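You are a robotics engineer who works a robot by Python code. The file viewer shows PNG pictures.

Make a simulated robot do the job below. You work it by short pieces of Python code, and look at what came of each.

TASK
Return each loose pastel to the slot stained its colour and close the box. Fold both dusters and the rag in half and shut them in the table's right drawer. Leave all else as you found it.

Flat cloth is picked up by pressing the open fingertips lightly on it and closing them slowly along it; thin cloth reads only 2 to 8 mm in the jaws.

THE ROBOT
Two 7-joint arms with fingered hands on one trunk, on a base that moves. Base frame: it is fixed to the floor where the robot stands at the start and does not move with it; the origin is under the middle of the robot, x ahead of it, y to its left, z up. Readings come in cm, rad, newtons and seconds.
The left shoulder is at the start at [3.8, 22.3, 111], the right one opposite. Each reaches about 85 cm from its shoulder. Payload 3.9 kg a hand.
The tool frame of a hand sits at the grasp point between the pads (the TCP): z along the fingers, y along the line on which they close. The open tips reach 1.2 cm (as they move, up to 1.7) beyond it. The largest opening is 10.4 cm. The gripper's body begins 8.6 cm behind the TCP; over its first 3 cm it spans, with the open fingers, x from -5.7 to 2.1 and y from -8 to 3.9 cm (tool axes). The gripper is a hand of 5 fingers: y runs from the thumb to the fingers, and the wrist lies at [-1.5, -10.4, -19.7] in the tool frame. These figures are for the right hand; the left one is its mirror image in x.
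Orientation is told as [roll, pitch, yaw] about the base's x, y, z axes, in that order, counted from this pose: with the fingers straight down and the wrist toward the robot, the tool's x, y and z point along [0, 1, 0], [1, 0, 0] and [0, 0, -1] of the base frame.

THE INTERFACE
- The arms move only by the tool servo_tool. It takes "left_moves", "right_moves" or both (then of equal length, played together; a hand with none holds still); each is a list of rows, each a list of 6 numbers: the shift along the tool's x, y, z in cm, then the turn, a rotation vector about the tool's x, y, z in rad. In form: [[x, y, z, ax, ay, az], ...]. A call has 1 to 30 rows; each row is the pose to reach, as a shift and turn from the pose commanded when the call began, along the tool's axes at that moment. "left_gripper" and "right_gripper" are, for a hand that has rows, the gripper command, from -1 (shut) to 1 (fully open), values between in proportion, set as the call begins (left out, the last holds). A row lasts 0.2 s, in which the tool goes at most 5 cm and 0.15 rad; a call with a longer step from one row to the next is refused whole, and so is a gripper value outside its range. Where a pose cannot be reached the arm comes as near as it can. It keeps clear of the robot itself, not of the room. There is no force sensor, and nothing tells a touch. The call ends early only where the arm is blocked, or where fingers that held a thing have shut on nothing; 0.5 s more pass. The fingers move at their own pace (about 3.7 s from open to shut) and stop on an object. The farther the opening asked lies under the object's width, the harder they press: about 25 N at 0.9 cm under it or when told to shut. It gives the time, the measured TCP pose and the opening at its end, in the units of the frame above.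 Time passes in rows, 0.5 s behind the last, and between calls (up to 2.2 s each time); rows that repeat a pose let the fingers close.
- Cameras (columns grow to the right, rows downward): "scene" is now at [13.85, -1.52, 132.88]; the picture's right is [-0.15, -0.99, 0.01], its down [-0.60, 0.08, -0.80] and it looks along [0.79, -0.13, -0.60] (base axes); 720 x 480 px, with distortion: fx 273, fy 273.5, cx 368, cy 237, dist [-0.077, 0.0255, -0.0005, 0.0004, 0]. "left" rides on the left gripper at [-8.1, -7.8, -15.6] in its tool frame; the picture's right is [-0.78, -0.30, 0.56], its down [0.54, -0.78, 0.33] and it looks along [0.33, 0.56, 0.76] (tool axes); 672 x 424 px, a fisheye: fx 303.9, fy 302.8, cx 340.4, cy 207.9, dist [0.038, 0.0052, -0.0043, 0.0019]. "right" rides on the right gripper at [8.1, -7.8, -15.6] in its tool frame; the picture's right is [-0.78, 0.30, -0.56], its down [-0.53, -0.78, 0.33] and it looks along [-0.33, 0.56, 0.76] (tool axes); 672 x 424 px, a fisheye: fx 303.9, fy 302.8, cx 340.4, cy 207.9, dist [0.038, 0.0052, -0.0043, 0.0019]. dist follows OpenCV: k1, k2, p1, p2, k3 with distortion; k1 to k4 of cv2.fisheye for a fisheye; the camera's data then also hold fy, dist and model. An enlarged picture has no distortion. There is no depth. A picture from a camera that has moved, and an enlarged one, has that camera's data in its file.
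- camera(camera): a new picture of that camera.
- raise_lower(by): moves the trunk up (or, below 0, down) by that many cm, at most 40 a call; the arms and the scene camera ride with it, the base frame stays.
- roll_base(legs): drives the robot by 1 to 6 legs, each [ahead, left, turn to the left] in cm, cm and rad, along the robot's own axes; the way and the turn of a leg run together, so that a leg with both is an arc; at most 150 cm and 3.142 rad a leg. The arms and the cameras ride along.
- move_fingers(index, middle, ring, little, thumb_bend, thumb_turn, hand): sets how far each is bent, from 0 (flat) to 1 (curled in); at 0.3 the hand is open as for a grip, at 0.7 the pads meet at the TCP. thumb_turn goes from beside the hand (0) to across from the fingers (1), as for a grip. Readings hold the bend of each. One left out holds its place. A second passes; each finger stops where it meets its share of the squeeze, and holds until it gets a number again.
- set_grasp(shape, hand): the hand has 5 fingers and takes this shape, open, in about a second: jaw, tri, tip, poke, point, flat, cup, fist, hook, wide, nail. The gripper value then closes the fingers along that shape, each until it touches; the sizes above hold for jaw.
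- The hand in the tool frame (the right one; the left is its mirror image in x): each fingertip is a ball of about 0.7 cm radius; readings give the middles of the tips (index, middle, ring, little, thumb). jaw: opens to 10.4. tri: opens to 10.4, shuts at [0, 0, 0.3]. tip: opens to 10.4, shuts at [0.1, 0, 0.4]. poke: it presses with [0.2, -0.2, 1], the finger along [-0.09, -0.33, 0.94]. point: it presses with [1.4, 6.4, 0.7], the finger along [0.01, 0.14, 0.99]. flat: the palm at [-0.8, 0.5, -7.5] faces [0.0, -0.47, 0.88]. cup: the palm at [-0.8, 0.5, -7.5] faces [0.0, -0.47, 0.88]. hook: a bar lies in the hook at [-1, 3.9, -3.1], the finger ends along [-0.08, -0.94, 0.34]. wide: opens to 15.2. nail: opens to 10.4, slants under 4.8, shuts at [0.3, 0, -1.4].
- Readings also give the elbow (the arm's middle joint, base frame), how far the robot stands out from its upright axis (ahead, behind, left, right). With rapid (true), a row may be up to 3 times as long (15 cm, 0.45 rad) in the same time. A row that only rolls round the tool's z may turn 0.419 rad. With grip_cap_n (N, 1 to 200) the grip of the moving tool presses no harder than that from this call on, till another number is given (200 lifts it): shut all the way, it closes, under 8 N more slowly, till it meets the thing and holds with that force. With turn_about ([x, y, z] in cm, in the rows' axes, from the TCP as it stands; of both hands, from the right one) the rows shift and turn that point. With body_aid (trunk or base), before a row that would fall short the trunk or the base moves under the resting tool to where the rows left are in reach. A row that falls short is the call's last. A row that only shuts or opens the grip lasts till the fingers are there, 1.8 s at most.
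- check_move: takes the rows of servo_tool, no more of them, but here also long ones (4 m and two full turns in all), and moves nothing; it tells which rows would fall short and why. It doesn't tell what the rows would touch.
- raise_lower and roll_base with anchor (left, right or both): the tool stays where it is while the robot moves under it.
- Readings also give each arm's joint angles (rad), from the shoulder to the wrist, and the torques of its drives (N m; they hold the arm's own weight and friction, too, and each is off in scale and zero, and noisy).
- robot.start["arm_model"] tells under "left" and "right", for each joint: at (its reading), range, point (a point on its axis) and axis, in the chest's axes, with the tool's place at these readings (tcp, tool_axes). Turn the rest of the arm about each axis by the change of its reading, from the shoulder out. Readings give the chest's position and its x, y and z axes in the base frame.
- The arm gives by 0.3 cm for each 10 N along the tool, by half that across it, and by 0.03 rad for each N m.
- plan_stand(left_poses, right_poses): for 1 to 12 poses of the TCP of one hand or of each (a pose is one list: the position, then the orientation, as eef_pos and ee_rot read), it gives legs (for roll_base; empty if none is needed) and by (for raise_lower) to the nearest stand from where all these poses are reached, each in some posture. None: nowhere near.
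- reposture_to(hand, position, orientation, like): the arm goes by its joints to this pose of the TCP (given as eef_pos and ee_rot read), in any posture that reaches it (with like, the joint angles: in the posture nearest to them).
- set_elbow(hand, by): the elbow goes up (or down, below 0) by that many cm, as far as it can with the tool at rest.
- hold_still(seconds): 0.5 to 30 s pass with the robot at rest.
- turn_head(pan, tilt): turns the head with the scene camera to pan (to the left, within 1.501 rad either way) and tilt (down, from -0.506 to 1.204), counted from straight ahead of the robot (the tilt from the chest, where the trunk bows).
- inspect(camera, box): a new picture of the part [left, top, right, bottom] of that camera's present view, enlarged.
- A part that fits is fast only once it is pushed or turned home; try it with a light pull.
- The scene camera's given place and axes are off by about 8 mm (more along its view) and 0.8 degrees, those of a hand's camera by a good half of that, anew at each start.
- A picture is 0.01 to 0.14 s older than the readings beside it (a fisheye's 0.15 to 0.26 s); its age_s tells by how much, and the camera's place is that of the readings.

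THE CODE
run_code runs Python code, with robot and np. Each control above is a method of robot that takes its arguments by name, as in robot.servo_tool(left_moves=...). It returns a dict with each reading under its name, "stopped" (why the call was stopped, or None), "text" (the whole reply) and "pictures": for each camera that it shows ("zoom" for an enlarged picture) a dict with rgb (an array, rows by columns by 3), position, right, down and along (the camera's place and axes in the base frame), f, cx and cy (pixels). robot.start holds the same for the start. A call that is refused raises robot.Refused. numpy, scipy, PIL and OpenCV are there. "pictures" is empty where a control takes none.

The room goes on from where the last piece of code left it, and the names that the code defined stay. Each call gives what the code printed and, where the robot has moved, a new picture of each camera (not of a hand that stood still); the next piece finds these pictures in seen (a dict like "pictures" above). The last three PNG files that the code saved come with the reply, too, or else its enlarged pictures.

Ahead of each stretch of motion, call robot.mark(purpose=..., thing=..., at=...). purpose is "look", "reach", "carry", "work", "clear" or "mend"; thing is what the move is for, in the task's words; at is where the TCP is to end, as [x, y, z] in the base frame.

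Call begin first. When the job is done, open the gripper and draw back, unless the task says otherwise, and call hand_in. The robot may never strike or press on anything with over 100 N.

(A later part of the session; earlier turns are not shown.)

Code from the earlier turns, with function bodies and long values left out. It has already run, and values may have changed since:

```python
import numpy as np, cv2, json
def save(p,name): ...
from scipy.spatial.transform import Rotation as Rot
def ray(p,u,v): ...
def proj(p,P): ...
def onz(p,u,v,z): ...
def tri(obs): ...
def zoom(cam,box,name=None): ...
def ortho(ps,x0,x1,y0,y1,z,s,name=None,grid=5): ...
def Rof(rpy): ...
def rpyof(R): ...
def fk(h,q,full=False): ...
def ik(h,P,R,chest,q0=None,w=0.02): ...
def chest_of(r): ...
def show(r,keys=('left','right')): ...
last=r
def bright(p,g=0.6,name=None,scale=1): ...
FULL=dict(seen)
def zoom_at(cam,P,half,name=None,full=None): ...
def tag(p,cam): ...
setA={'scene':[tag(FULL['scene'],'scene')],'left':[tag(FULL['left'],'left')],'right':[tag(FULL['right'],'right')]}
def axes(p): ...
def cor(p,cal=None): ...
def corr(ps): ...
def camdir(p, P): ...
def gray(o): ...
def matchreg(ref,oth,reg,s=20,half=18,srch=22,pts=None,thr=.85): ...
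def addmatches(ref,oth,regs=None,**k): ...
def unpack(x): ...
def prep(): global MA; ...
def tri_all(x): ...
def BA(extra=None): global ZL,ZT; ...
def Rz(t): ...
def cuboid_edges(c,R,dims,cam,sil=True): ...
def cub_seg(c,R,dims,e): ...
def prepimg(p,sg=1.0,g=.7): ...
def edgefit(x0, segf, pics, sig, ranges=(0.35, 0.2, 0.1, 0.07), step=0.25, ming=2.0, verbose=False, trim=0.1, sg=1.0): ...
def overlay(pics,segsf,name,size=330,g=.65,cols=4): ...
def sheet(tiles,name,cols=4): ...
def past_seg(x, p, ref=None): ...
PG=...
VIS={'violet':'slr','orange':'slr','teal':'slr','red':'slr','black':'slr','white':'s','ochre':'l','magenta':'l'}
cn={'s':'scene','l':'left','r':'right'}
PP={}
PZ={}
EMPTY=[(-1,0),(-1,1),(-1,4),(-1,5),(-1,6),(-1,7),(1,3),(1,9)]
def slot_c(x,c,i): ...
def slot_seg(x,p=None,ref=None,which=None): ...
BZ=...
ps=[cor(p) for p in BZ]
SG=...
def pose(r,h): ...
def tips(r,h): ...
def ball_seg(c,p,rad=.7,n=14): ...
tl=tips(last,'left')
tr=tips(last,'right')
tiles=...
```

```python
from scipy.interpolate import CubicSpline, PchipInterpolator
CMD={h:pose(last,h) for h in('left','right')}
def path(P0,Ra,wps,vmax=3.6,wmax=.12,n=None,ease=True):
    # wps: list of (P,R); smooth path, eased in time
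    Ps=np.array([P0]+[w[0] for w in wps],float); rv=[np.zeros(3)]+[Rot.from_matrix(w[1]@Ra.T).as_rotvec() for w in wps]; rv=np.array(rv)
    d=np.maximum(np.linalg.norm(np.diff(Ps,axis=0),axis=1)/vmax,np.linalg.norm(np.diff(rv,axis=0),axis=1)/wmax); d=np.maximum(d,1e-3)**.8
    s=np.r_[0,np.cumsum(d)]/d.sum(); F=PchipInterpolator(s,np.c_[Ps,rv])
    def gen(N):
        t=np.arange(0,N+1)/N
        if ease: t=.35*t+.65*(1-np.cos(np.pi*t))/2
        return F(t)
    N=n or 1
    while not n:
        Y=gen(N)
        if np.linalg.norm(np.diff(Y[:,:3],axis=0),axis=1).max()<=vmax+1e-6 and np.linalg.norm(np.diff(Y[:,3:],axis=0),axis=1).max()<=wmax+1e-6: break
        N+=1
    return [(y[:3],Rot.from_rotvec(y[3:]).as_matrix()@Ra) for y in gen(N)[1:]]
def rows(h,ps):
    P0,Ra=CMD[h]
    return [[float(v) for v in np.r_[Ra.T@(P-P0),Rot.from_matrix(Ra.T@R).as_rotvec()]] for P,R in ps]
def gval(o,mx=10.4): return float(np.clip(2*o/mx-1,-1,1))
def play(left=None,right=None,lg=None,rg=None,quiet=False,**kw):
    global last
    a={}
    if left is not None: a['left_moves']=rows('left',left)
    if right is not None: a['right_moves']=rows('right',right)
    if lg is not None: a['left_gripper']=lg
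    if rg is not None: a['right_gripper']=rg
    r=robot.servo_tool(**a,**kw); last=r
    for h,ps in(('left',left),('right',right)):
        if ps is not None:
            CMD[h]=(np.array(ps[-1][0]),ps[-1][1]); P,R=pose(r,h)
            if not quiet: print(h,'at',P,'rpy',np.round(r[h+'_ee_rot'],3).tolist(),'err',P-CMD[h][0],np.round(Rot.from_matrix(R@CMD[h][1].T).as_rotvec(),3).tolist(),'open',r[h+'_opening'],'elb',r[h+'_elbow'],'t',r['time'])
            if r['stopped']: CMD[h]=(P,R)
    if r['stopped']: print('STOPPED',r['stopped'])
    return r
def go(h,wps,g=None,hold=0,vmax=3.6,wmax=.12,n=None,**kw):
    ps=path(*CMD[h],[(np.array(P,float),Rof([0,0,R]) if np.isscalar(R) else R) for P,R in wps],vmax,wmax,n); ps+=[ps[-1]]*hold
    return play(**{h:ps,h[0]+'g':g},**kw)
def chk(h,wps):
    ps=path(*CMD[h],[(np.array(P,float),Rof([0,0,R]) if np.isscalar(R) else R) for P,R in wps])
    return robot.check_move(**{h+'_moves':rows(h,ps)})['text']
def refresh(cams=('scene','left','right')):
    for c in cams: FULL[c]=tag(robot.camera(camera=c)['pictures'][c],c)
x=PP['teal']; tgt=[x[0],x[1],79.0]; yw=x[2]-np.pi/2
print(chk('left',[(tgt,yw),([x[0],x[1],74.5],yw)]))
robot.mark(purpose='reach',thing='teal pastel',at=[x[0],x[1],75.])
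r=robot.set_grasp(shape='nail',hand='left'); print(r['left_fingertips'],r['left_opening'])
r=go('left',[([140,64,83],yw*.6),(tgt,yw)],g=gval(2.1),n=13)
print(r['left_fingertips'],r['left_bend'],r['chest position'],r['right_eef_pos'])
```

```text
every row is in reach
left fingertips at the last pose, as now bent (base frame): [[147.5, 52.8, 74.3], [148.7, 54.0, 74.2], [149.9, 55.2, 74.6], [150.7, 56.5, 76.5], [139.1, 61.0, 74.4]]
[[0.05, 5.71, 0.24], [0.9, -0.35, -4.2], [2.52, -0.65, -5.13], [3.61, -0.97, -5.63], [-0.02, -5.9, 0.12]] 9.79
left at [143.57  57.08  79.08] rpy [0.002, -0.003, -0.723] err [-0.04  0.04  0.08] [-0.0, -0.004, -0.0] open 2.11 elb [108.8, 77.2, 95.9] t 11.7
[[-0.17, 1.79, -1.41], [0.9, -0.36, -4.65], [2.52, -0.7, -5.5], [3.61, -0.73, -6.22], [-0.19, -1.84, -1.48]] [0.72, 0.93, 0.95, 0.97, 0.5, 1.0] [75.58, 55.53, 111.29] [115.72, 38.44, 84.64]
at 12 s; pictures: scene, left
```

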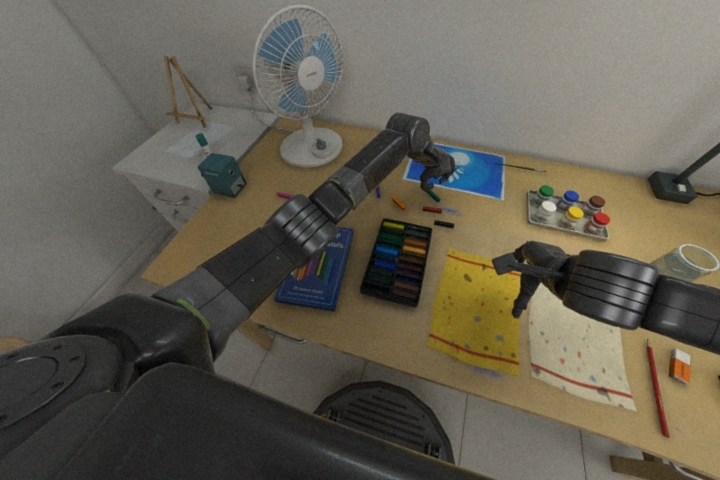

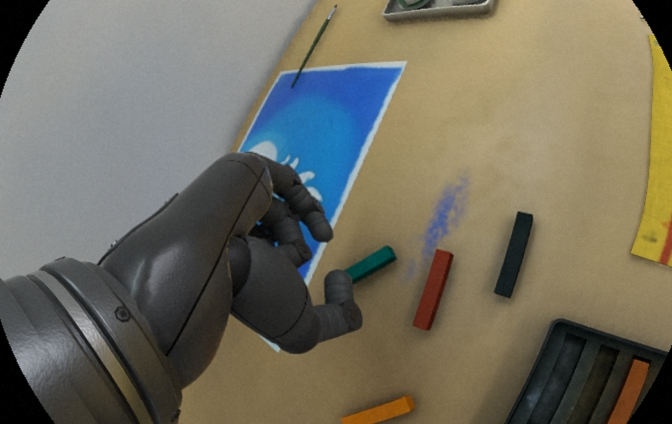

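```python
refresh()
for c in('scene','right'): print(c,FULL[c]['position']-setA[c][0]['position'],Rot.from_matrix(axes(FULL[c])@axes(setA[c][0]).T).as_rotvec().round(4).tolist())
setB=[FULL['left']]+[zoom_at('left',P,hf) for P,hf in [((153,45,75),7),((140,51,75),4),((122,46,75),7),((160,45,75),8)]]
addmatches(setA['scene'],setB,['pic','smu','yel']);addmatches(setA['right'],setB,['pic','smu','yel']);addmatches(setA['left'],setB,['pic','smu','yel'])
BA()
tl=tips(last,'left');c=(tl[0]+tl[4])/2;tiles=[]
ZB=[zoom_at(k,c-[0,0,1],5) for k in('scene','left','right')]
for p in ZB:
    p=cor(p)
    tiles+=overlay([p],lambda p:ball_seg(tl[0],p)+ball_seg(tl[4],p)+[(c+d,c+d*1.01) for d in 3*np.r_[np.eye(3),-np.eye(3)]],None,size=560,g=.5)
sheet(tiles,'a.png',3)
```

```text
scene [ 0.08 -0.11 -0.01] [0.0008, 0.0007, 0.0001]
right [ 0.   -0.05 -0.02] [0.0006, 0.0001, 0.0]
scene left pic 9 [ 0.19 -0.25]
scene left smu 12 [-0.17 -0.1 ]
scene left yel 5 [-0.25 -0.11]
right left pic 10 [-0.17 -0.34]
right left smu 6 [-0.27 -0.21]
right left yel 5 [-0.22 -0.18]
left left pic 3 [0.04 0.09]
left left smu 6 [-0.05  0.12]
left left yel 1 [-0.05  0.08]
scene [-0.28  0.34 -0.73] [-0.03  0.39 -0.31] +- [0.21 0.17 0.34] [0.11 0.17 0.21]
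left [ 0.23 -0.11 -0.24] [-0.34  0.16  0.16] +- [0.17 0.12 0.21] [0.16 0.13 0.2 ]
right [-0.09 -0.2   0.16] [-0.05 -0.02 -0.05] +- [0.13 0.1  0.16] [0.15 0.12 0.2 ]
ZT 75.36826978635462 ZL 76.77375484381818 [0.3  0.31] n 225 med e 0.008501206033889675
pic 91 75.35 0.09 0.009
yel 44 75.48 0.06 0.007
whi 5 75.55 0.07 0.003
lid 31 76.78 0.03 0.008
dot 5 75.36 0.04 0.016
smu 49 75.39 0.18 0.009
at 12 s; pictures: a.png
```

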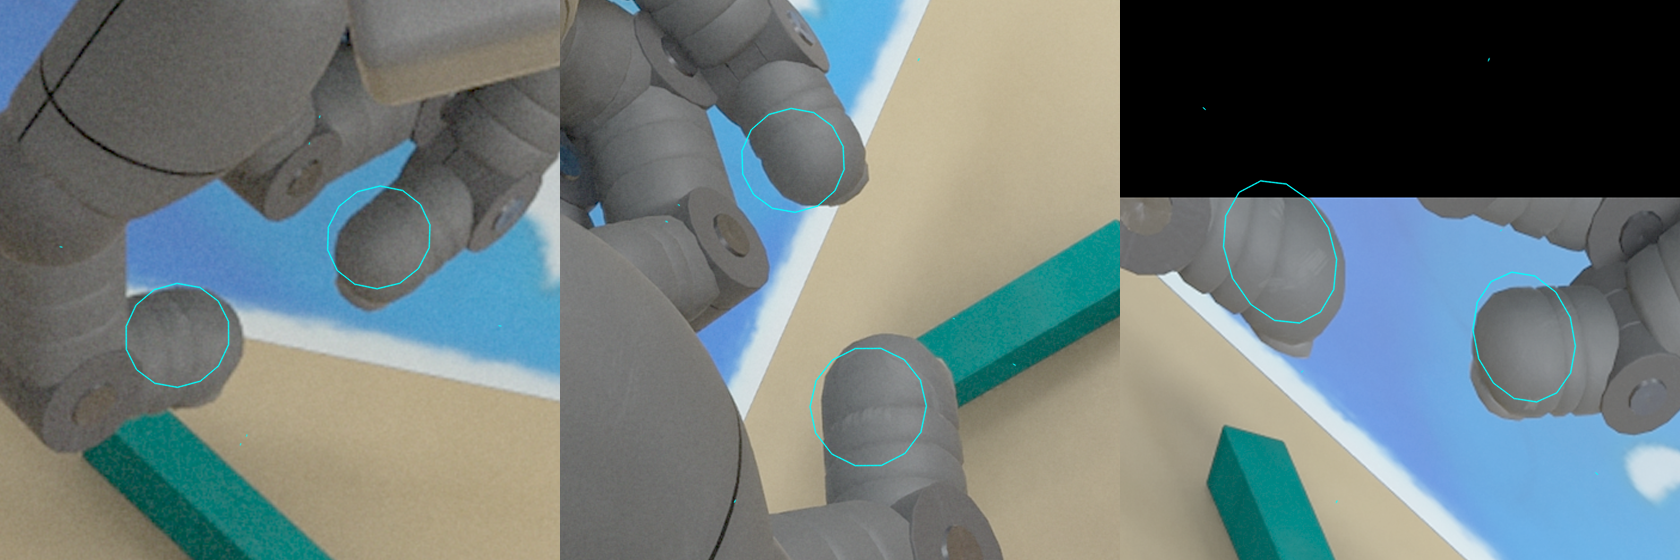

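```python
print(proj(FULL['right'],c))
ZB[2]=tag(zoom('right',[185,0,245,40]),'right')
ZB[0]=zoom_at('scene',c-[0,0,.5],3);ZB[1]=zoom_at('left',c-[0,0,.5],3.3)
for p,n in zip(ZB,'abc'): bright(p,.55,n+'.png',1.4); print(p['f'],p['rgb'].shape,proj(cor(p),[tl[0],tl[4]])*1.4)
```

```text
[[268.14  -7.49]]
3204.0 (482, 720, 3) [[581.39 280.67]
 [408.21 364.93]]
1777.9 (672, 672, 3) [[337.08 229.66]
 [470.11 665.34]]
2245.0 (672, 672, 3) [[1334.12  215.3 ]
 [ 998.03   98.39]]
at 12 s; pictures: a.png, b.png, c.png
```

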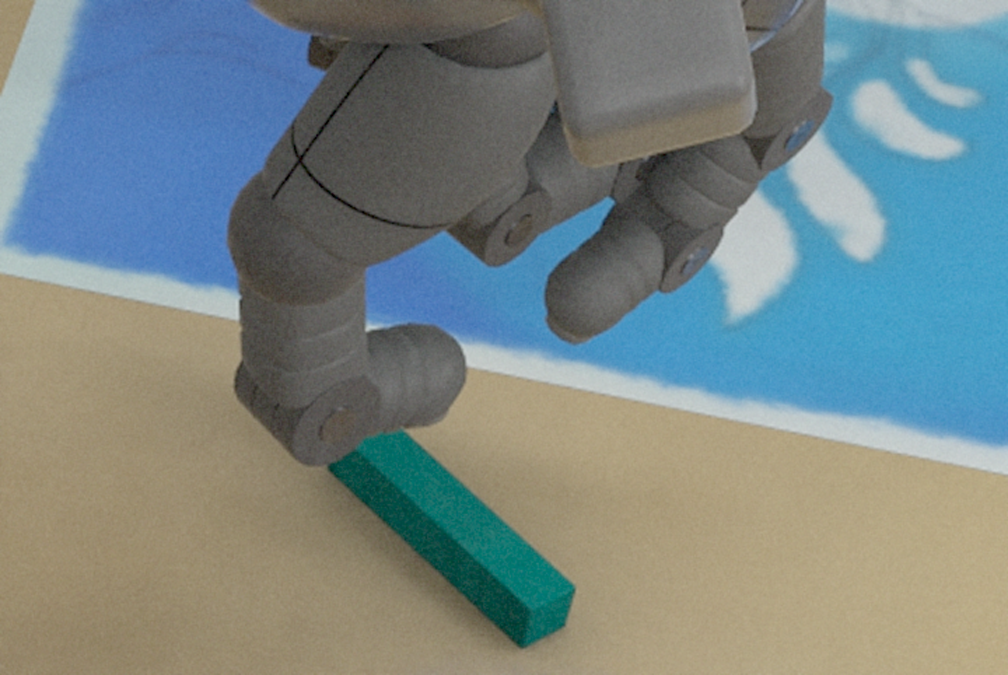

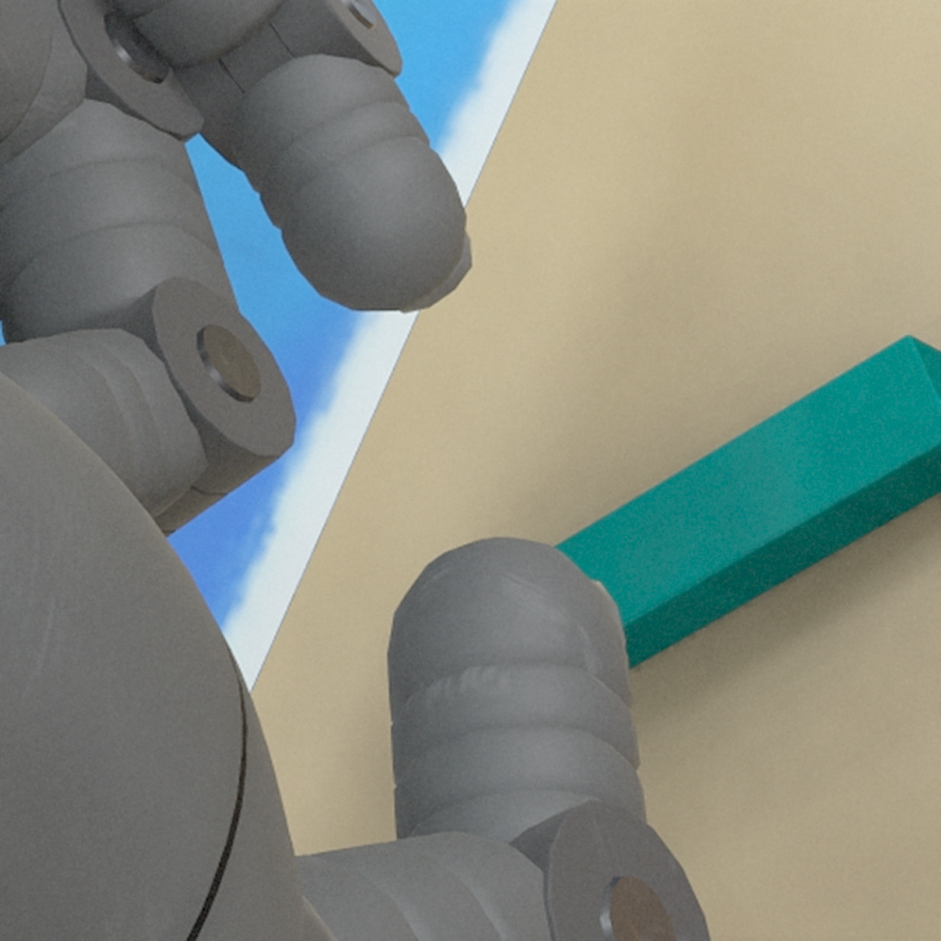

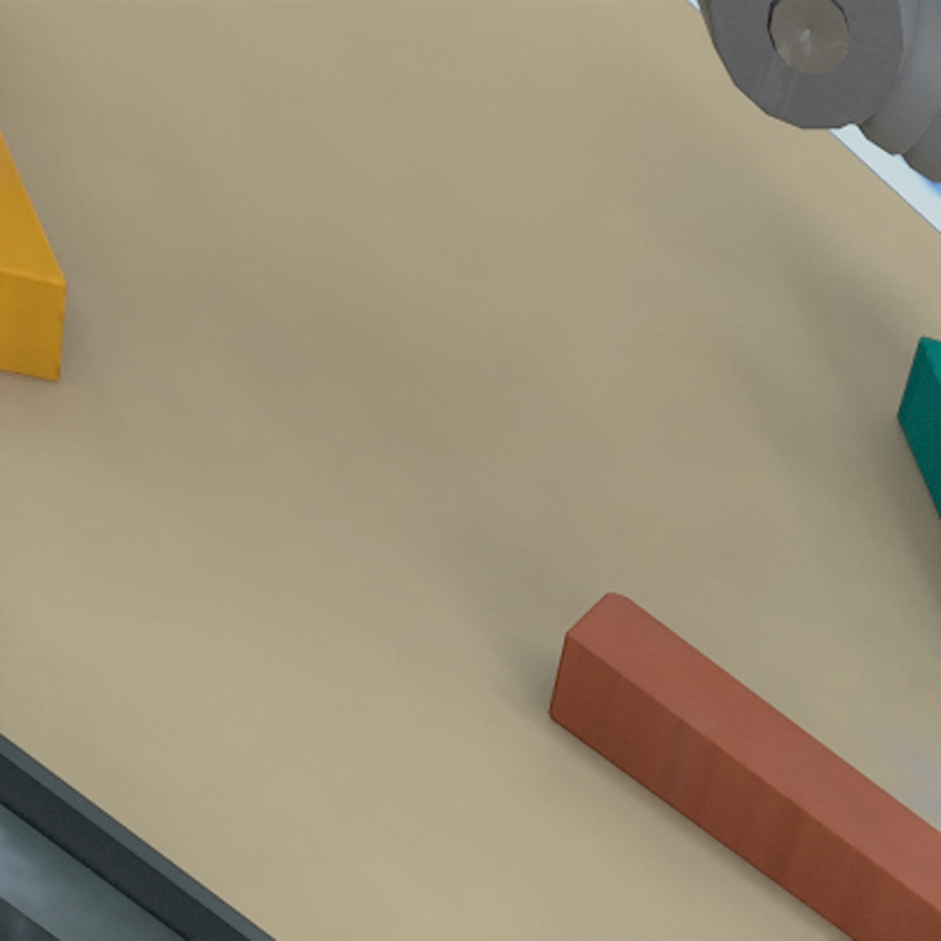

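```python
ZB2=zoom_at('right',c-[0,0,1],5)
zc=[cor(p) for p in ZB]; P,R=pose(last,'left')
def tt(*obs):
    X,e=tri([(zc[i],u/1.4,v/1.4) for i,u,v in obs]); return R.T@(X-P),e
print('thumbDIP',tt((0,337,427),(1,642,912),(2,808,33)))
print('indexDIP',tt((0,695,262),(1,362,10)))
print('thumbtip',tt((0,415,372),(1,497,645)))
print('indextip',tt((0,594,297),(1,372,222)))
print('indexnail',tt((0,570,340),(1,445,295)))
print('thumbnail corner',tt((0,455,408),(1,600,583)))
bright(ZB2,.55,'a.png',1.6)
```

```text
thumbDIP (array([-1.08, -4.07, -2.04]), [0.05, 0.09, 0.05])
indexDIP (array([-1.49,  2.71, -2.33]), [0.05, 0.05])
thumbtip (array([-0.35, -1.78, -1.39]), [0.04, 0.04])
indextip (array([-0.48,  1.74, -1.34]), [0.05, 0.05])
indexnail (array([-0.68,  1.13, -0.9 ]), [0.09, 0.09])
thumbnail corner (array([-1.26, -1.75, -1.35]), [0.01, 0.01])
at 12 s; pictures: a.png
```

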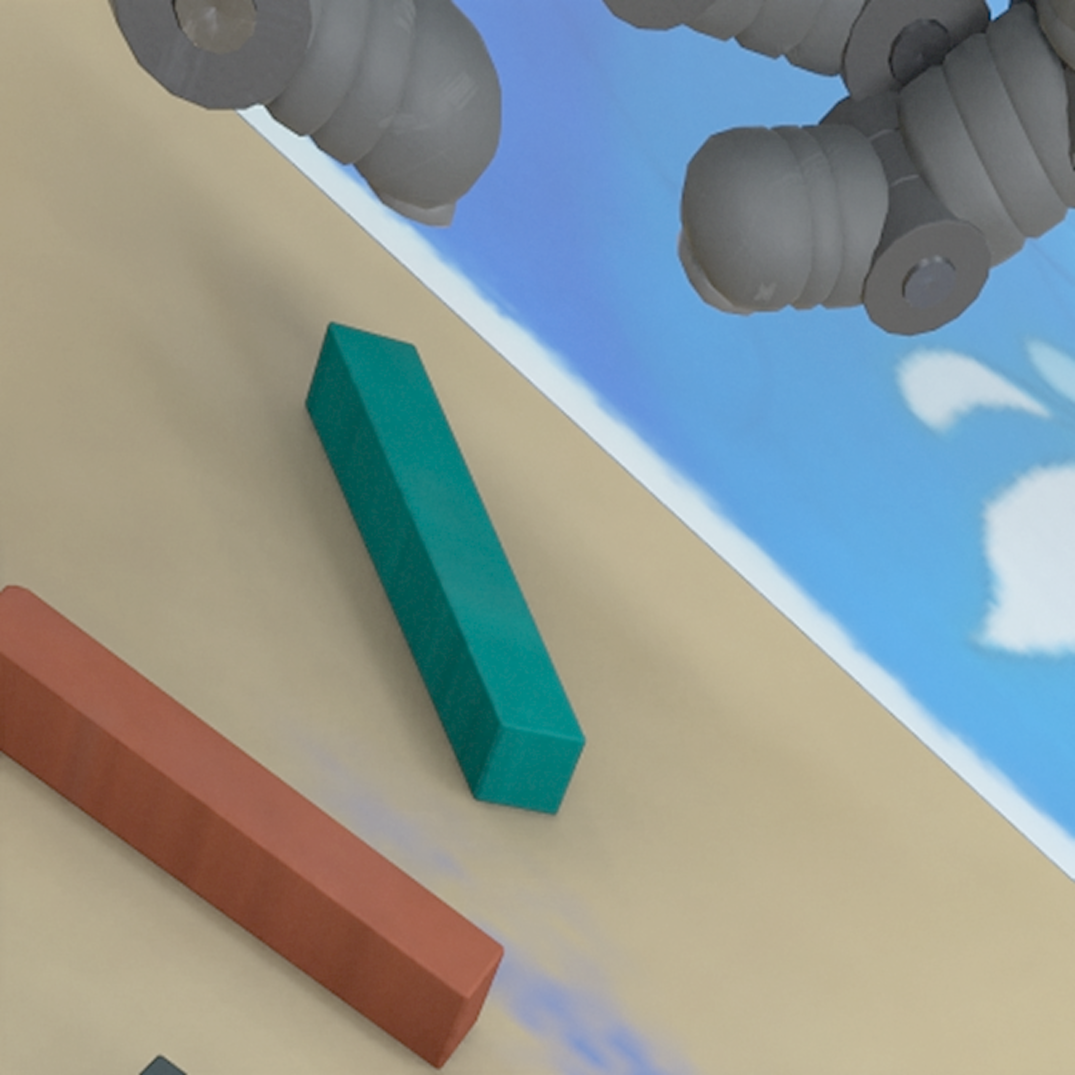

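```python
for n in PP:
    PP[n]=edgefit(list(PP[n][:3])+[5.07,.955],past_seg,[cor(p) for p in PZ[n]],[1,1,.3,.05,.002],ranges=(.12,.07))
    print(n,PP[n].round(3).tolist())
SG=edgefit(SG,slot_seg,[cor(p) for p in BZ],[1,1,.1,.5,.1,.2,.3,.2],ranges=(.12,.07),ming=1.5,sg=1.5);print(SG.round(3).tolist())
x=edgefit(PP['teal'],past_seg,[cor(ZB[0]),cor(ZB2)],[1,1,.3,.01,.002],ranges=(.15,.1,.07),verbose=True);print(x)
x=edgefit(PP['teal'],past_seg,[cor(zoom_at('left',[143.6,57,76],4))],[1,1,.3,.01,.002],ranges=(.15,.1,.07),verbose=True);print(x)
x=PP['teal']; yw=x[2]-np.pi/2; R=Rof([0,0,yw])
tg=np.array([x[0],x[1],0])-R@np.array([-.42,0,0]); tg[2]=74.8
robot.mark(purpose='reach',thing='teal pastel',at=tg.tolist())
r=go('left',[([tg[0],tg[1],76.6],yw),(tg,yw)],vmax=1.0)
print(r['left_fingertips'],r['left_joint torques'])
refresh(); tiles=[]
for k in('scene','left','right'):
    p=cor(zoom_at(k,[x[0],x[1],76],4)); tiles+=overlay([p],lambda p:past_seg(x,p),None,size=560,g=.55)
sheet(tiles,'a.png',3)
```

```text
violet [141.232, 72.282, 0.368, 5.117, 0.957]
orange [138.011, 65.545, 0.878, 5.14, 0.954]
teal [143.529, 56.949, 0.848, 5.063, 0.953]
red [138.035, 56.362, 1.653, 5.067, 0.955]
black [133.983, 52.71, 1.597, 5.029, 0.954]
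white [131.372, 85.56, 0.069, 5.086, 0.955]
ochre [126.16, 92.039, 2.013, 5.086, 0.956]
magenta [132.389, 97.064, 1.545, 5.047, 0.956]
[120.413, 61.551, 0.008, 76.914, 1.937, 1.095, 5.447, 2.926]
  n [48, 52] med [0.016, 0.009]
[143.51  56.94   0.85   5.06   0.95]
  n [41] med [0.001]
[143.55  56.95   0.85   5.06   0.95]
left at [143.75  57.33  74.84] rpy [0.002, 0.0, -0.723] err [-0.06  0.07  0.04] [0.002, -0.001, -0.001] open 2.11 elb [108.4, 76.3, 95.3] t 13.4
[[-0.17, 1.79, -1.41], [0.9, -0.36, -4.65], [2.52, -0.7, -5.5], [3.61, -0.73, -6.22], [-0.19, -1.84, -1.48]] [19.4, -2.09, 2.6, 6.2, 0.37, 0.82, 0.02]
at 13 s; pictures: scene, left, a.png
```

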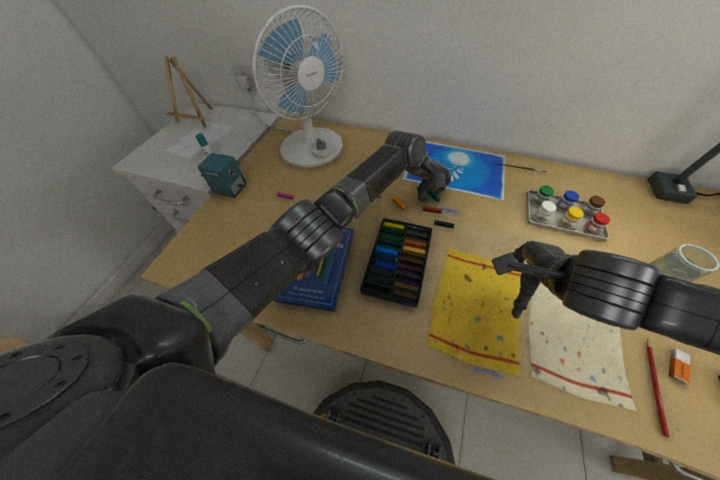

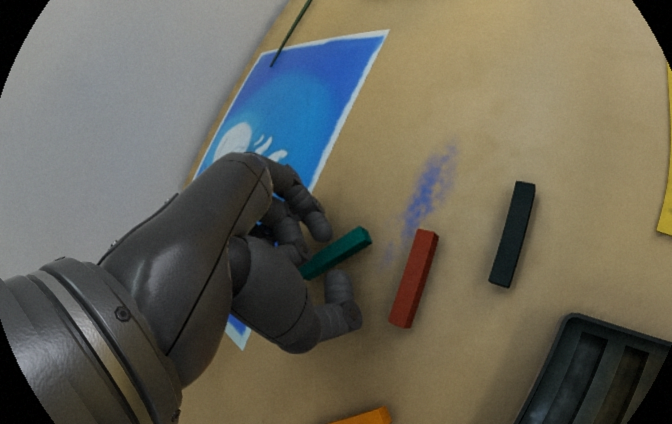

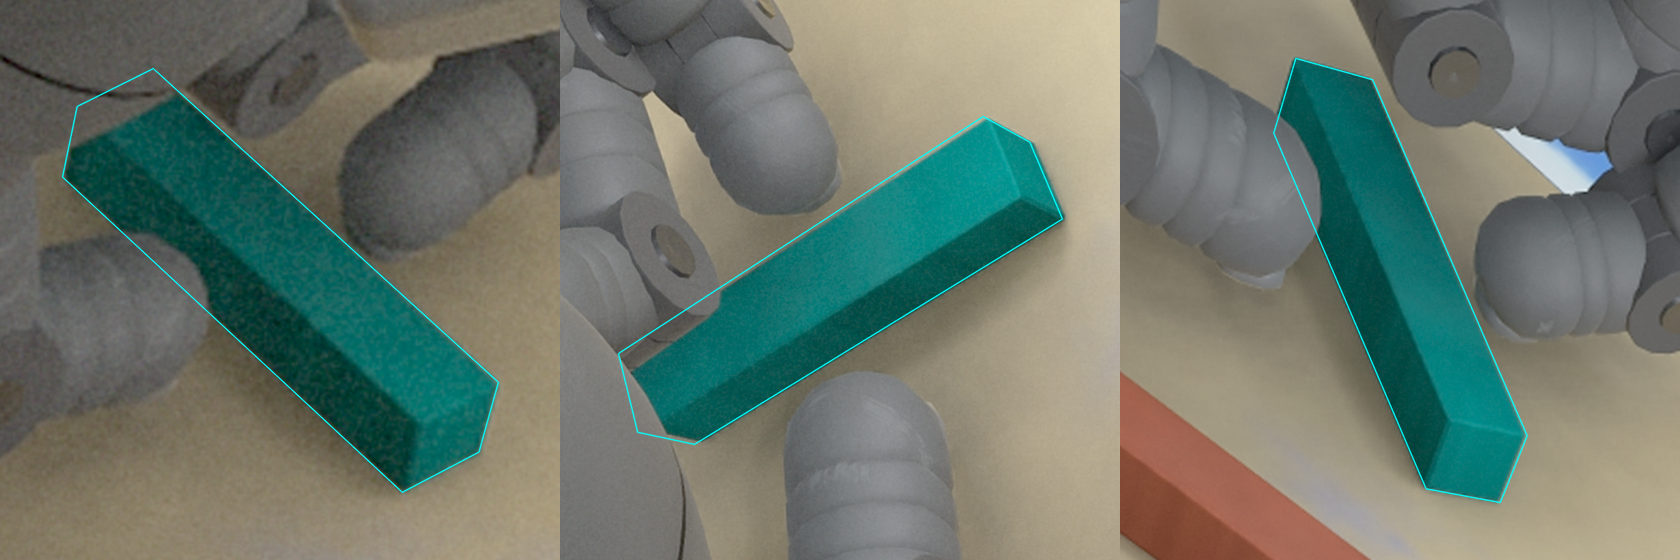

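```python
P,R=CMD['left']; P=P-[0,0,.12]
r=play(left=[(P,R)]); print(r['left_fingertips'][::4],r['left_joint torques'])
r=play(left=[(P,R)],lg=-1,grip_cap_n=5); print(r['left_fingertips'][::4],r['left_joint torques']); print(r['text'][-300:])
refresh(); tiles=[]
for k in('scene','left','right'):
    p=cor(zoom_at(k,[x[0],x[1],76],4)); tiles+=overlay([p],lambda p:past_seg(x,p),None,size=560,g=.55)
sheet(tiles,'a.png',3)
```

```text
left at [143.79  57.27  74.85] rpy [0.002, 0.0, -0.723] err [-0.02  0.01  0.17] [0.002, -0.001, -0.001] open 2.11 elb [108.4, 76.2, 95.4] t 13.8
[[-0.17, 1.79, -1.41], [-0.19, -1.84, -1.48]] [18.67, -2.15, 2.06, 5.96, 0.2, 0.86, 0.04]
left at [143.77  57.24  74.83] rpy [0.002, 0.0, -0.723] err [-0.04 -0.02  0.15] [0.002, -0.001, -0.001] open 0.48 elb [108.4, 76.2, 95.4] t 15.4
[[-0.37, 0.75, -1.31], [-0.32, -1.33, -1.49]] [18.94, -0.99, 2.11, 6.0, 0.24, 0.64, 0.07]
75, -1.396]
trunk travel left (down, up): [-22.9, 16.3]
robot x, y, heading: [75.49, 55.09, -0.012]
stands out: [74.0, 40.0, 29.0, 54.0]
chest position: [75.57, 55.52, 111.29]
chest axes: [[0.9951, -0.0111, -0.0979], [0.0112, 0.9999, 0.0011], [0.0978, -0.0022, 0.9952]]
head pan, tilt: [0.298, 0.848]
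at 15 s; pictures: scene, left, a.png
```

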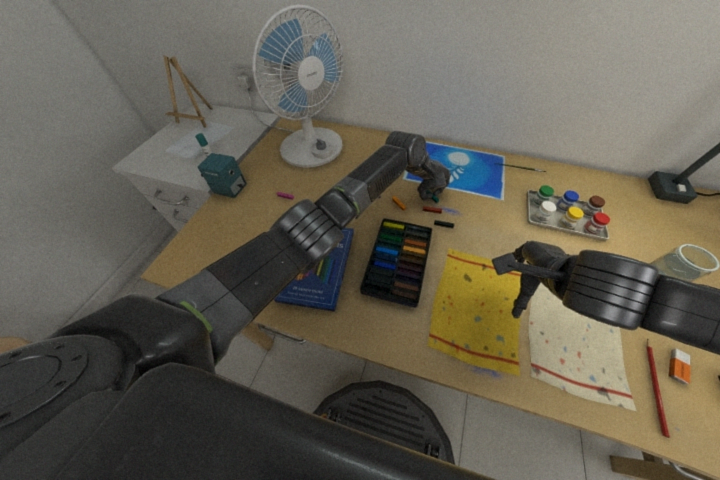

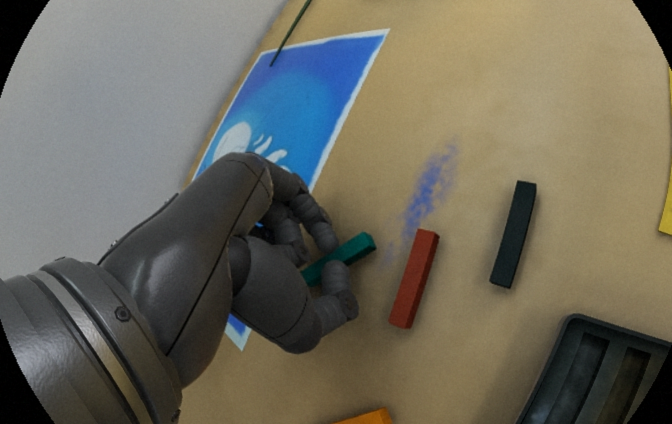

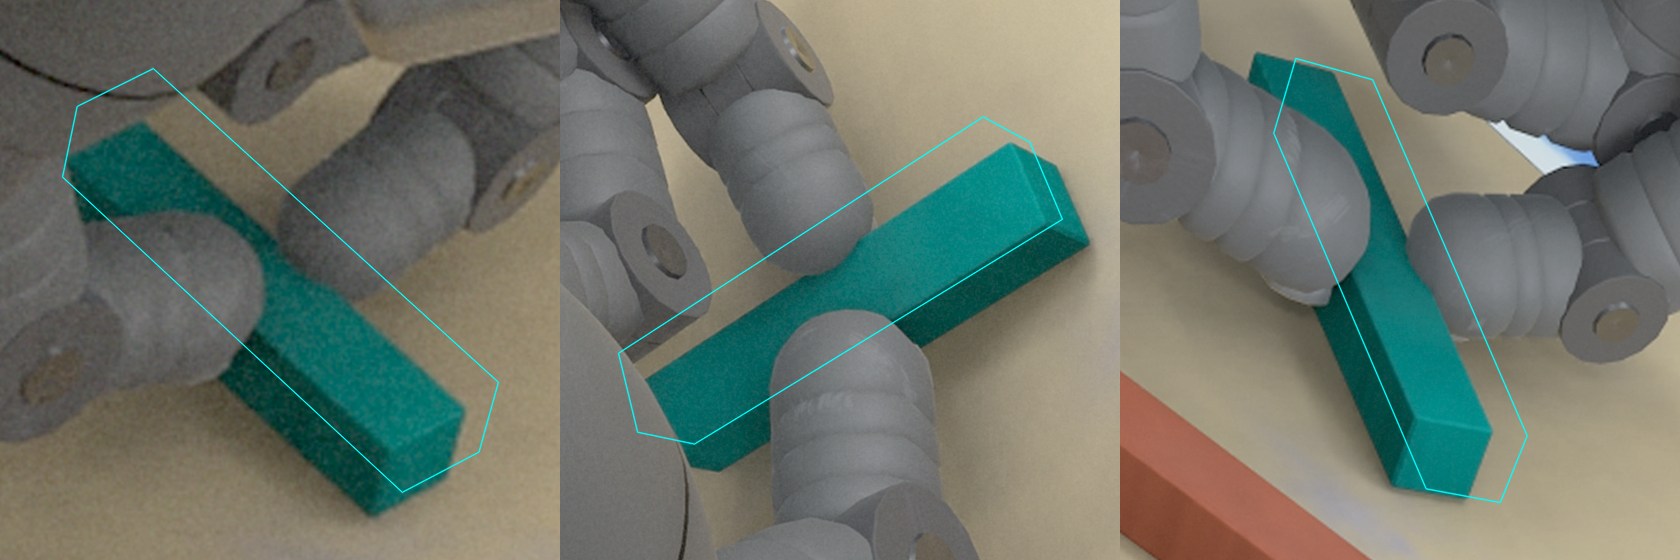

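```python
ZC=[zoom_at(k,[143.3,57.2,76],3.3) for k in('scene','left','right')]
zc=[cor(p) for p in ZC]
def held_seg(x,p,ref=None,L=5.07):   # centre(3), yaw, pitch, roll
    ref=x if ref is None else ref
    g=lambda y:(np.array(y[:3]),Rot.from_euler('xyz',[y[5],y[4],y[3]]).as_matrix(),(L,.955,.955))
    return [cub_seg(*g(x),e) for e in cuboid_edges(*g(ref),p['position'],sil=False)]
y=edgefit([143.27,57.2,75.85,.848,0,0],held_seg,zc,[1,1,1,.3,.3,.3],ranges=(.2,.12,.07),verbose=True);print(y.round(3).tolist())
tl=tips(last,'left');print(tl[0],tl[4])
tiles=overlay(zc,lambda p:held_seg(y,p)+ball_seg(tl[0],p)+ball_seg(tl[4],p),None,size=560,g=.55);sheet(tiles,'a.png',3)
```

```text
n [57, 55, 51] med [0.015, 0.01, 0.014]
[143.301, 57.125, 75.576, 0.824, 0.055, -0.023]
[144.09  56.46  76.14] [142.56  57.88  76.32]
at 15 s; pictures: a.png
```

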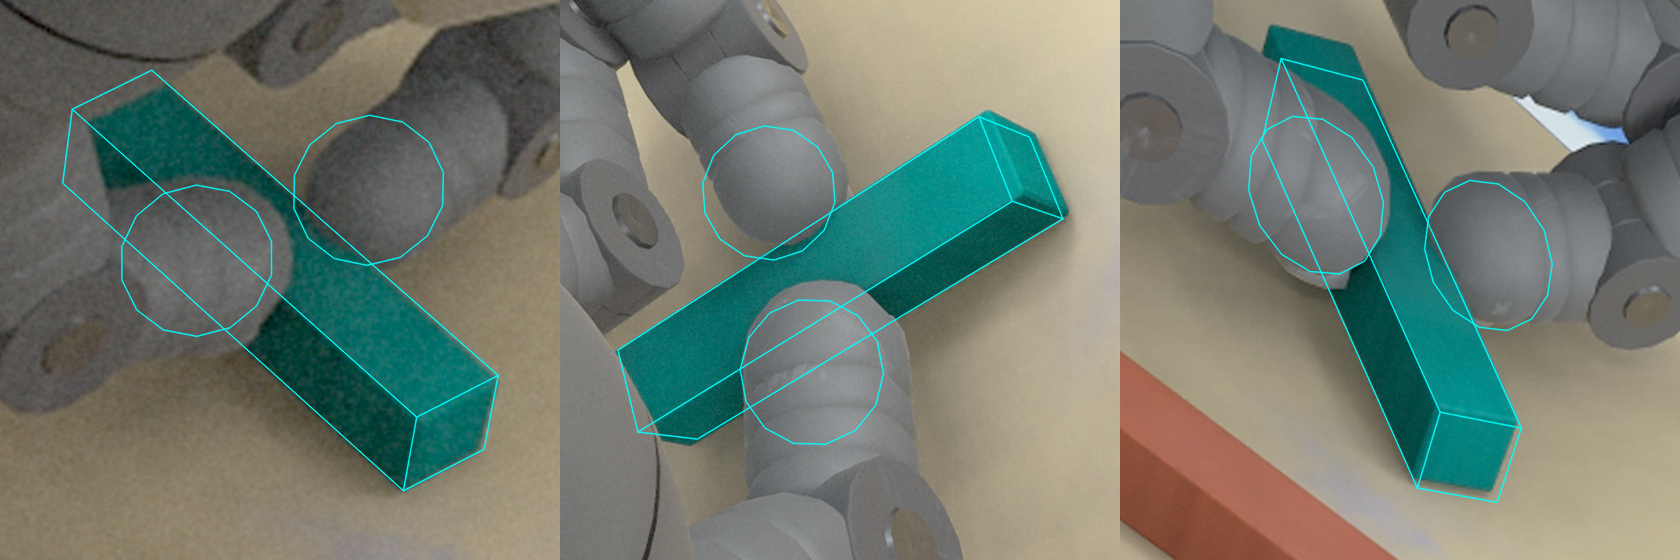

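```python
def held_seg(x,p,ref=None,L=5.07,cut=1.05,sil=False):   # centre(3), yaw, pitch, roll
    ref=x if ref is None else ref
    g=lambda y:(np.array(y[:3]),Rot.from_euler('xyz',[y[5],y[4],y[3]]).as_matrix(),(L,.955,.955))
    S=[]
    for e in cuboid_edges(*g(ref),p['position'],sil=sil):
        P,Q=cub_seg(*g(x),e)
        if e[0]==0 and cut:
            k=(L/2-cut)/L; S+=[(P,P+(Q-P)*k),(Q+(P-Q)*k,Q)]
        else: S.append((P,Q))
    return S
tiles=[]
y=edgefit([143.33,57.2,75.72,.83,0,0],held_seg,zc,[1,1,1,.3,.03,.03],ranges=(.15,.1,.07,.05),verbose=True,step=.12);print(y.round(3).tolist())
tiles=overlay(zc,lambda p:held_seg(y,p),None,size=560,g=.55);sheet(tiles,'a.png',3)
```

```text
n [73, 73, 70] med [0.008, 0.006, 0.013]
[143.297, 57.205, 75.671, 0.881, -0.042, -0.02]
at 15 s; pictures: a.png
```

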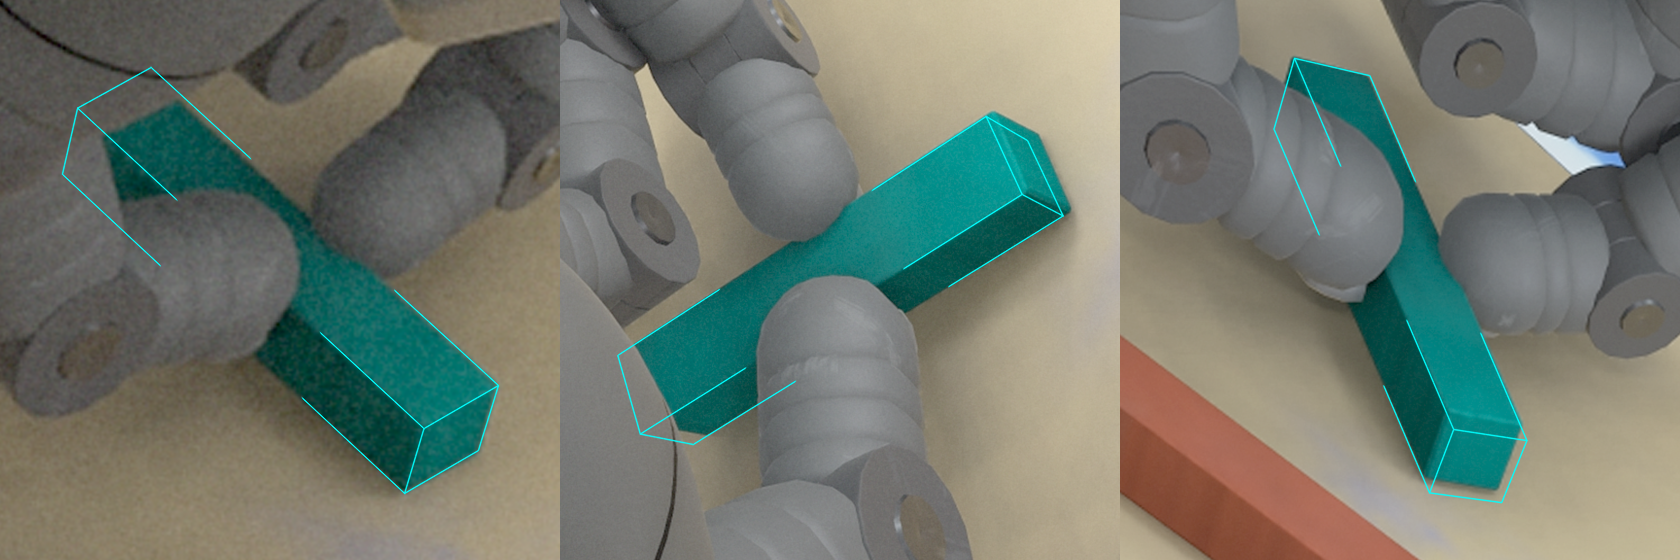

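```python
P,R=CMD['left']
robot.mark(purpose='carry',thing='teal pastel',at=[123.3,64.9,77.2])
r=play(left=[(P+[0,0,d],R) for d in (.5,1.2,2.0,2.8)]); print(r['left_fingertips'][::4],r['left_joint torques'])
refresh()
ZC=[zoom_at(k,[143.3,57.2,78.3],3.3) for k in('scene','left','right')]
zc=[cor(p) for p in ZC]
y=edgefit([143.3,57.2,78.3,.85,0,0],held_seg,zc,[1,1,1,.3,.1,.1],ranges=(.3,.2,.1,.07,.05),verbose=True,step=.12);print(y.round(3).tolist())
tiles=overlay(zc,lambda p:held_seg(y,p),None,size=560,g=.55);sheet(tiles,'a.png',3)
```

```text
left at [143.72  57.35  77.55] rpy [0.002, 0.0, -0.723] err [-0.09  0.09  0.07] [0.002, -0.001, -0.001] open 0.44 elb [108.7, 76.9, 95.7] t 16.7
[[-0.37, 0.75, -1.31], [-0.32, -1.33, -1.49]] [19.81, -1.93, 2.83, 5.74, 0.38, 0.9, -0.05]
  n [69, 96, 87] med [0.015, 0.003, 0.015]
[143.023, 57.249, 78.473, 0.829, -0.005, -0.003]
at 17 s; pictures: scene, left, a.png
```

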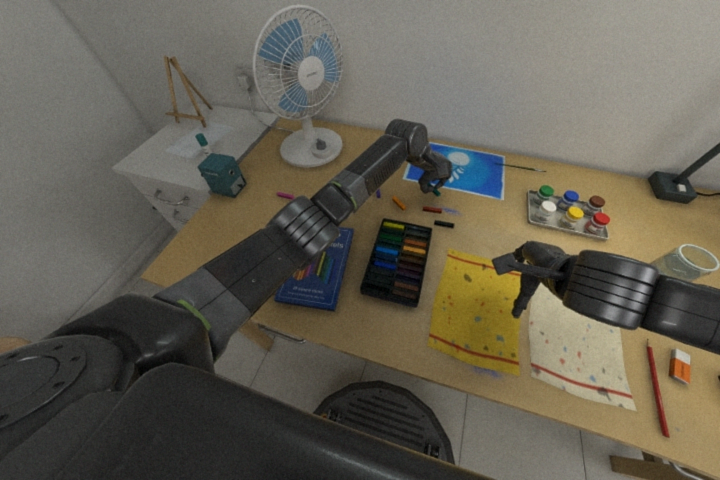

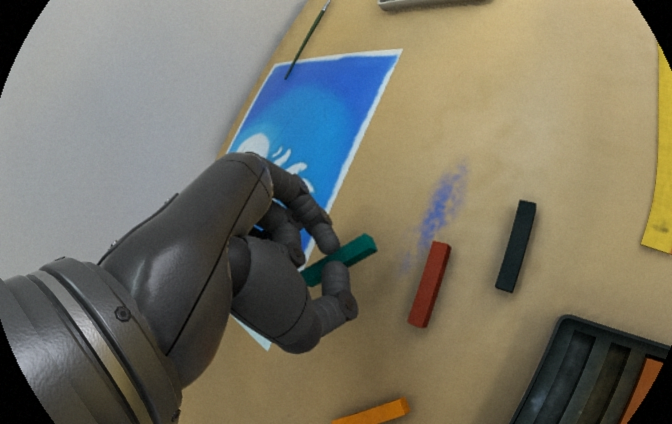

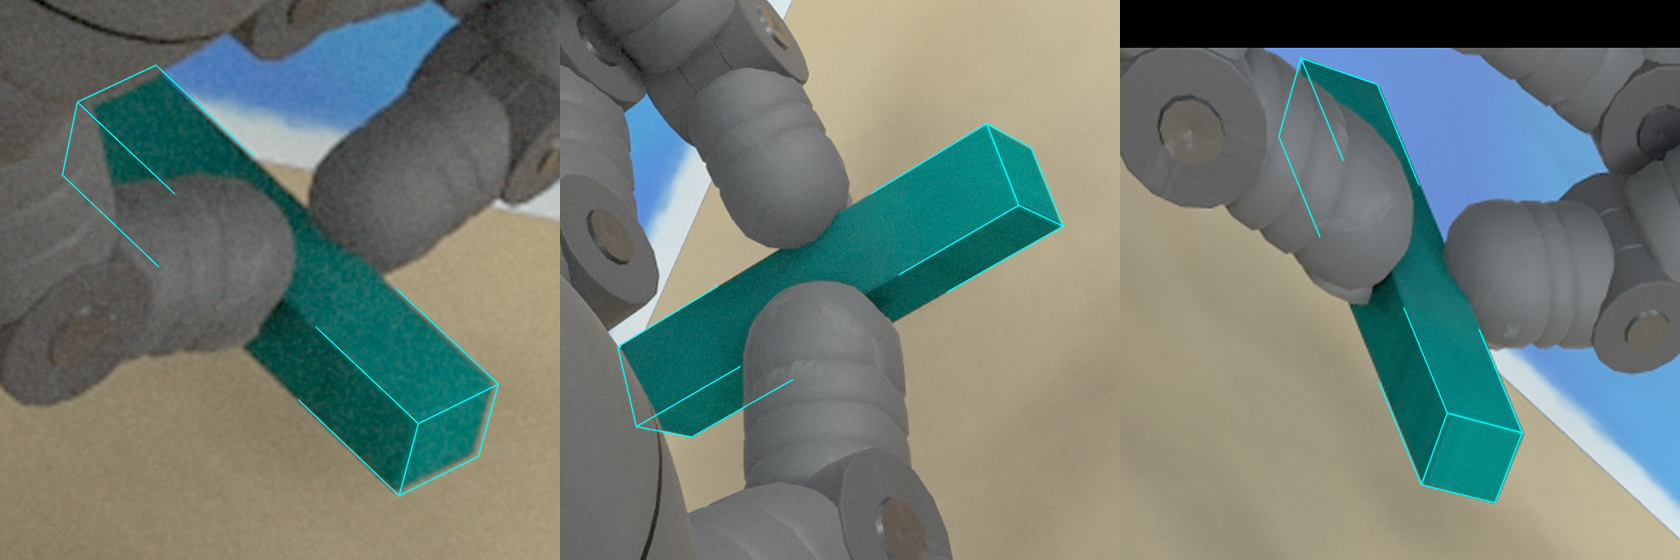

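```python
def top_seg(x,p=None,ref=None):
    R=Rz(x[3]);k=[np.array(x[:3])+R@np.array([a*x[4]/2,b*.955/2,0]) for a,b in[(1,1),(1,-1),(-1,-1),(-1,1)]]
    return [(k[j],k[(j+1)%4]) for j in range(4)]
for ci in [(1,2),(1,4),(-1,2)]:
    o=slot_c(SG,*ci); print(ci,edgefit([o[0],o[1],o[2]+.2,1.579,5.05],top_seg,[cor(p) for p in BZ],[.2,.3,.3,.05,.2],ranges=(.15,.1,.06,.04),verbose=True)-np.r_[o,0,0])
SLOT={'white':(-1,0),'ochre':(-1,1),'orange':(-1,4),'red':(-1,5),'magenta':(-1,6),'violet':(-1,7),'teal':(1,3),'black':(1,9)}
def Rp(y): return Rot.from_euler('xyz',[y[5],y[4],y[3]]).as_matrix()
def grip_of(y,P,R): return R.T@(np.array(y[:3])-P), R.T@Rp(y)
def tcp_for(G,c,yaw):
    R=Rz(yaw)@G[1].T; return np.array(c)-R@G[0],R
G=grip_of(y,*pose(last,'left')); print(G)
o=slot_c(SG,*SLOT['teal']); Pt,Rt=tcp_for(G,o+[0,0,.4775+.9],SG[2]+np.pi/2); print(Pt,rpyof(Rt))
robot.mark(purpose='carry',thing='teal pastel',at=(Pt-[0,0,.9]).tolist())
mid=(CMD['left'][0]+Pt)/2; mid[2]=80.5
r=go('left',[(mid,-.35),(Pt+[.6,-.25,1.3],Rt),(Pt,Rt)],vmax=3)
refresh()
def ypred(G,r=None):
    P,R=pose(r or last,'left'); e=Rot.from_matrix(R@G[1]).as_euler('xyz'); return np.r_[P+R@G[0],e[2],e[1],e[0]]
y0=ypred(G)
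ZC=[zoom_at(k,y0[:3],4.5) for k in('scene','left','right')]
zc=[cor(p) for p in ZC]
tiles=overlay(zc,lambda p:held_seg(y0,p)+slot_seg(SG,which=[SLOT['teal']]),None,size=560,g=.55);sheet(tiles,'a.png',3)
```

```text
n [40, 0, 40, 39, 40, 39] med [0.01, None, 0.005, 0.008, 0.009, 0.008]
(1, 2) [0.05 0.03 0.26 1.57 5.01]
  n [41, 35, 43, 41, 40, 45] med [0.015, 0.011, 0.007, 0.014, 0.014, 0.007]
(1, 4) [-0.02 -0.07  0.27  1.57  5.13]
  n [43, 0, 44, 46, 46, 46] med [0.015, None, 0.006, 0.007, 0.011, 0.007]
(-1, 2) [0.05 0.03 0.27 1.58 5.1 ]
(array([-0.53, -0.46, -0.92]), array([[ 1.  ,  0.02, -0.  ],
       [ 0.02, -1.  , -0.  ],
       [-0.  ,  0.  , -1.  ]]))
[123.73  65.05  77.36] [-0.    0.    0.03]
left at [123.64  65.05  77.45] rpy [-0.007, 0.002, 0.028] err [-0.09  0.    0.09] [-0.004, -0.002, 0.001] open 0.44 elb [96.0, 87.9, 84.4] t 19.8
at 20 s; pictures: scene, left, a.png
```

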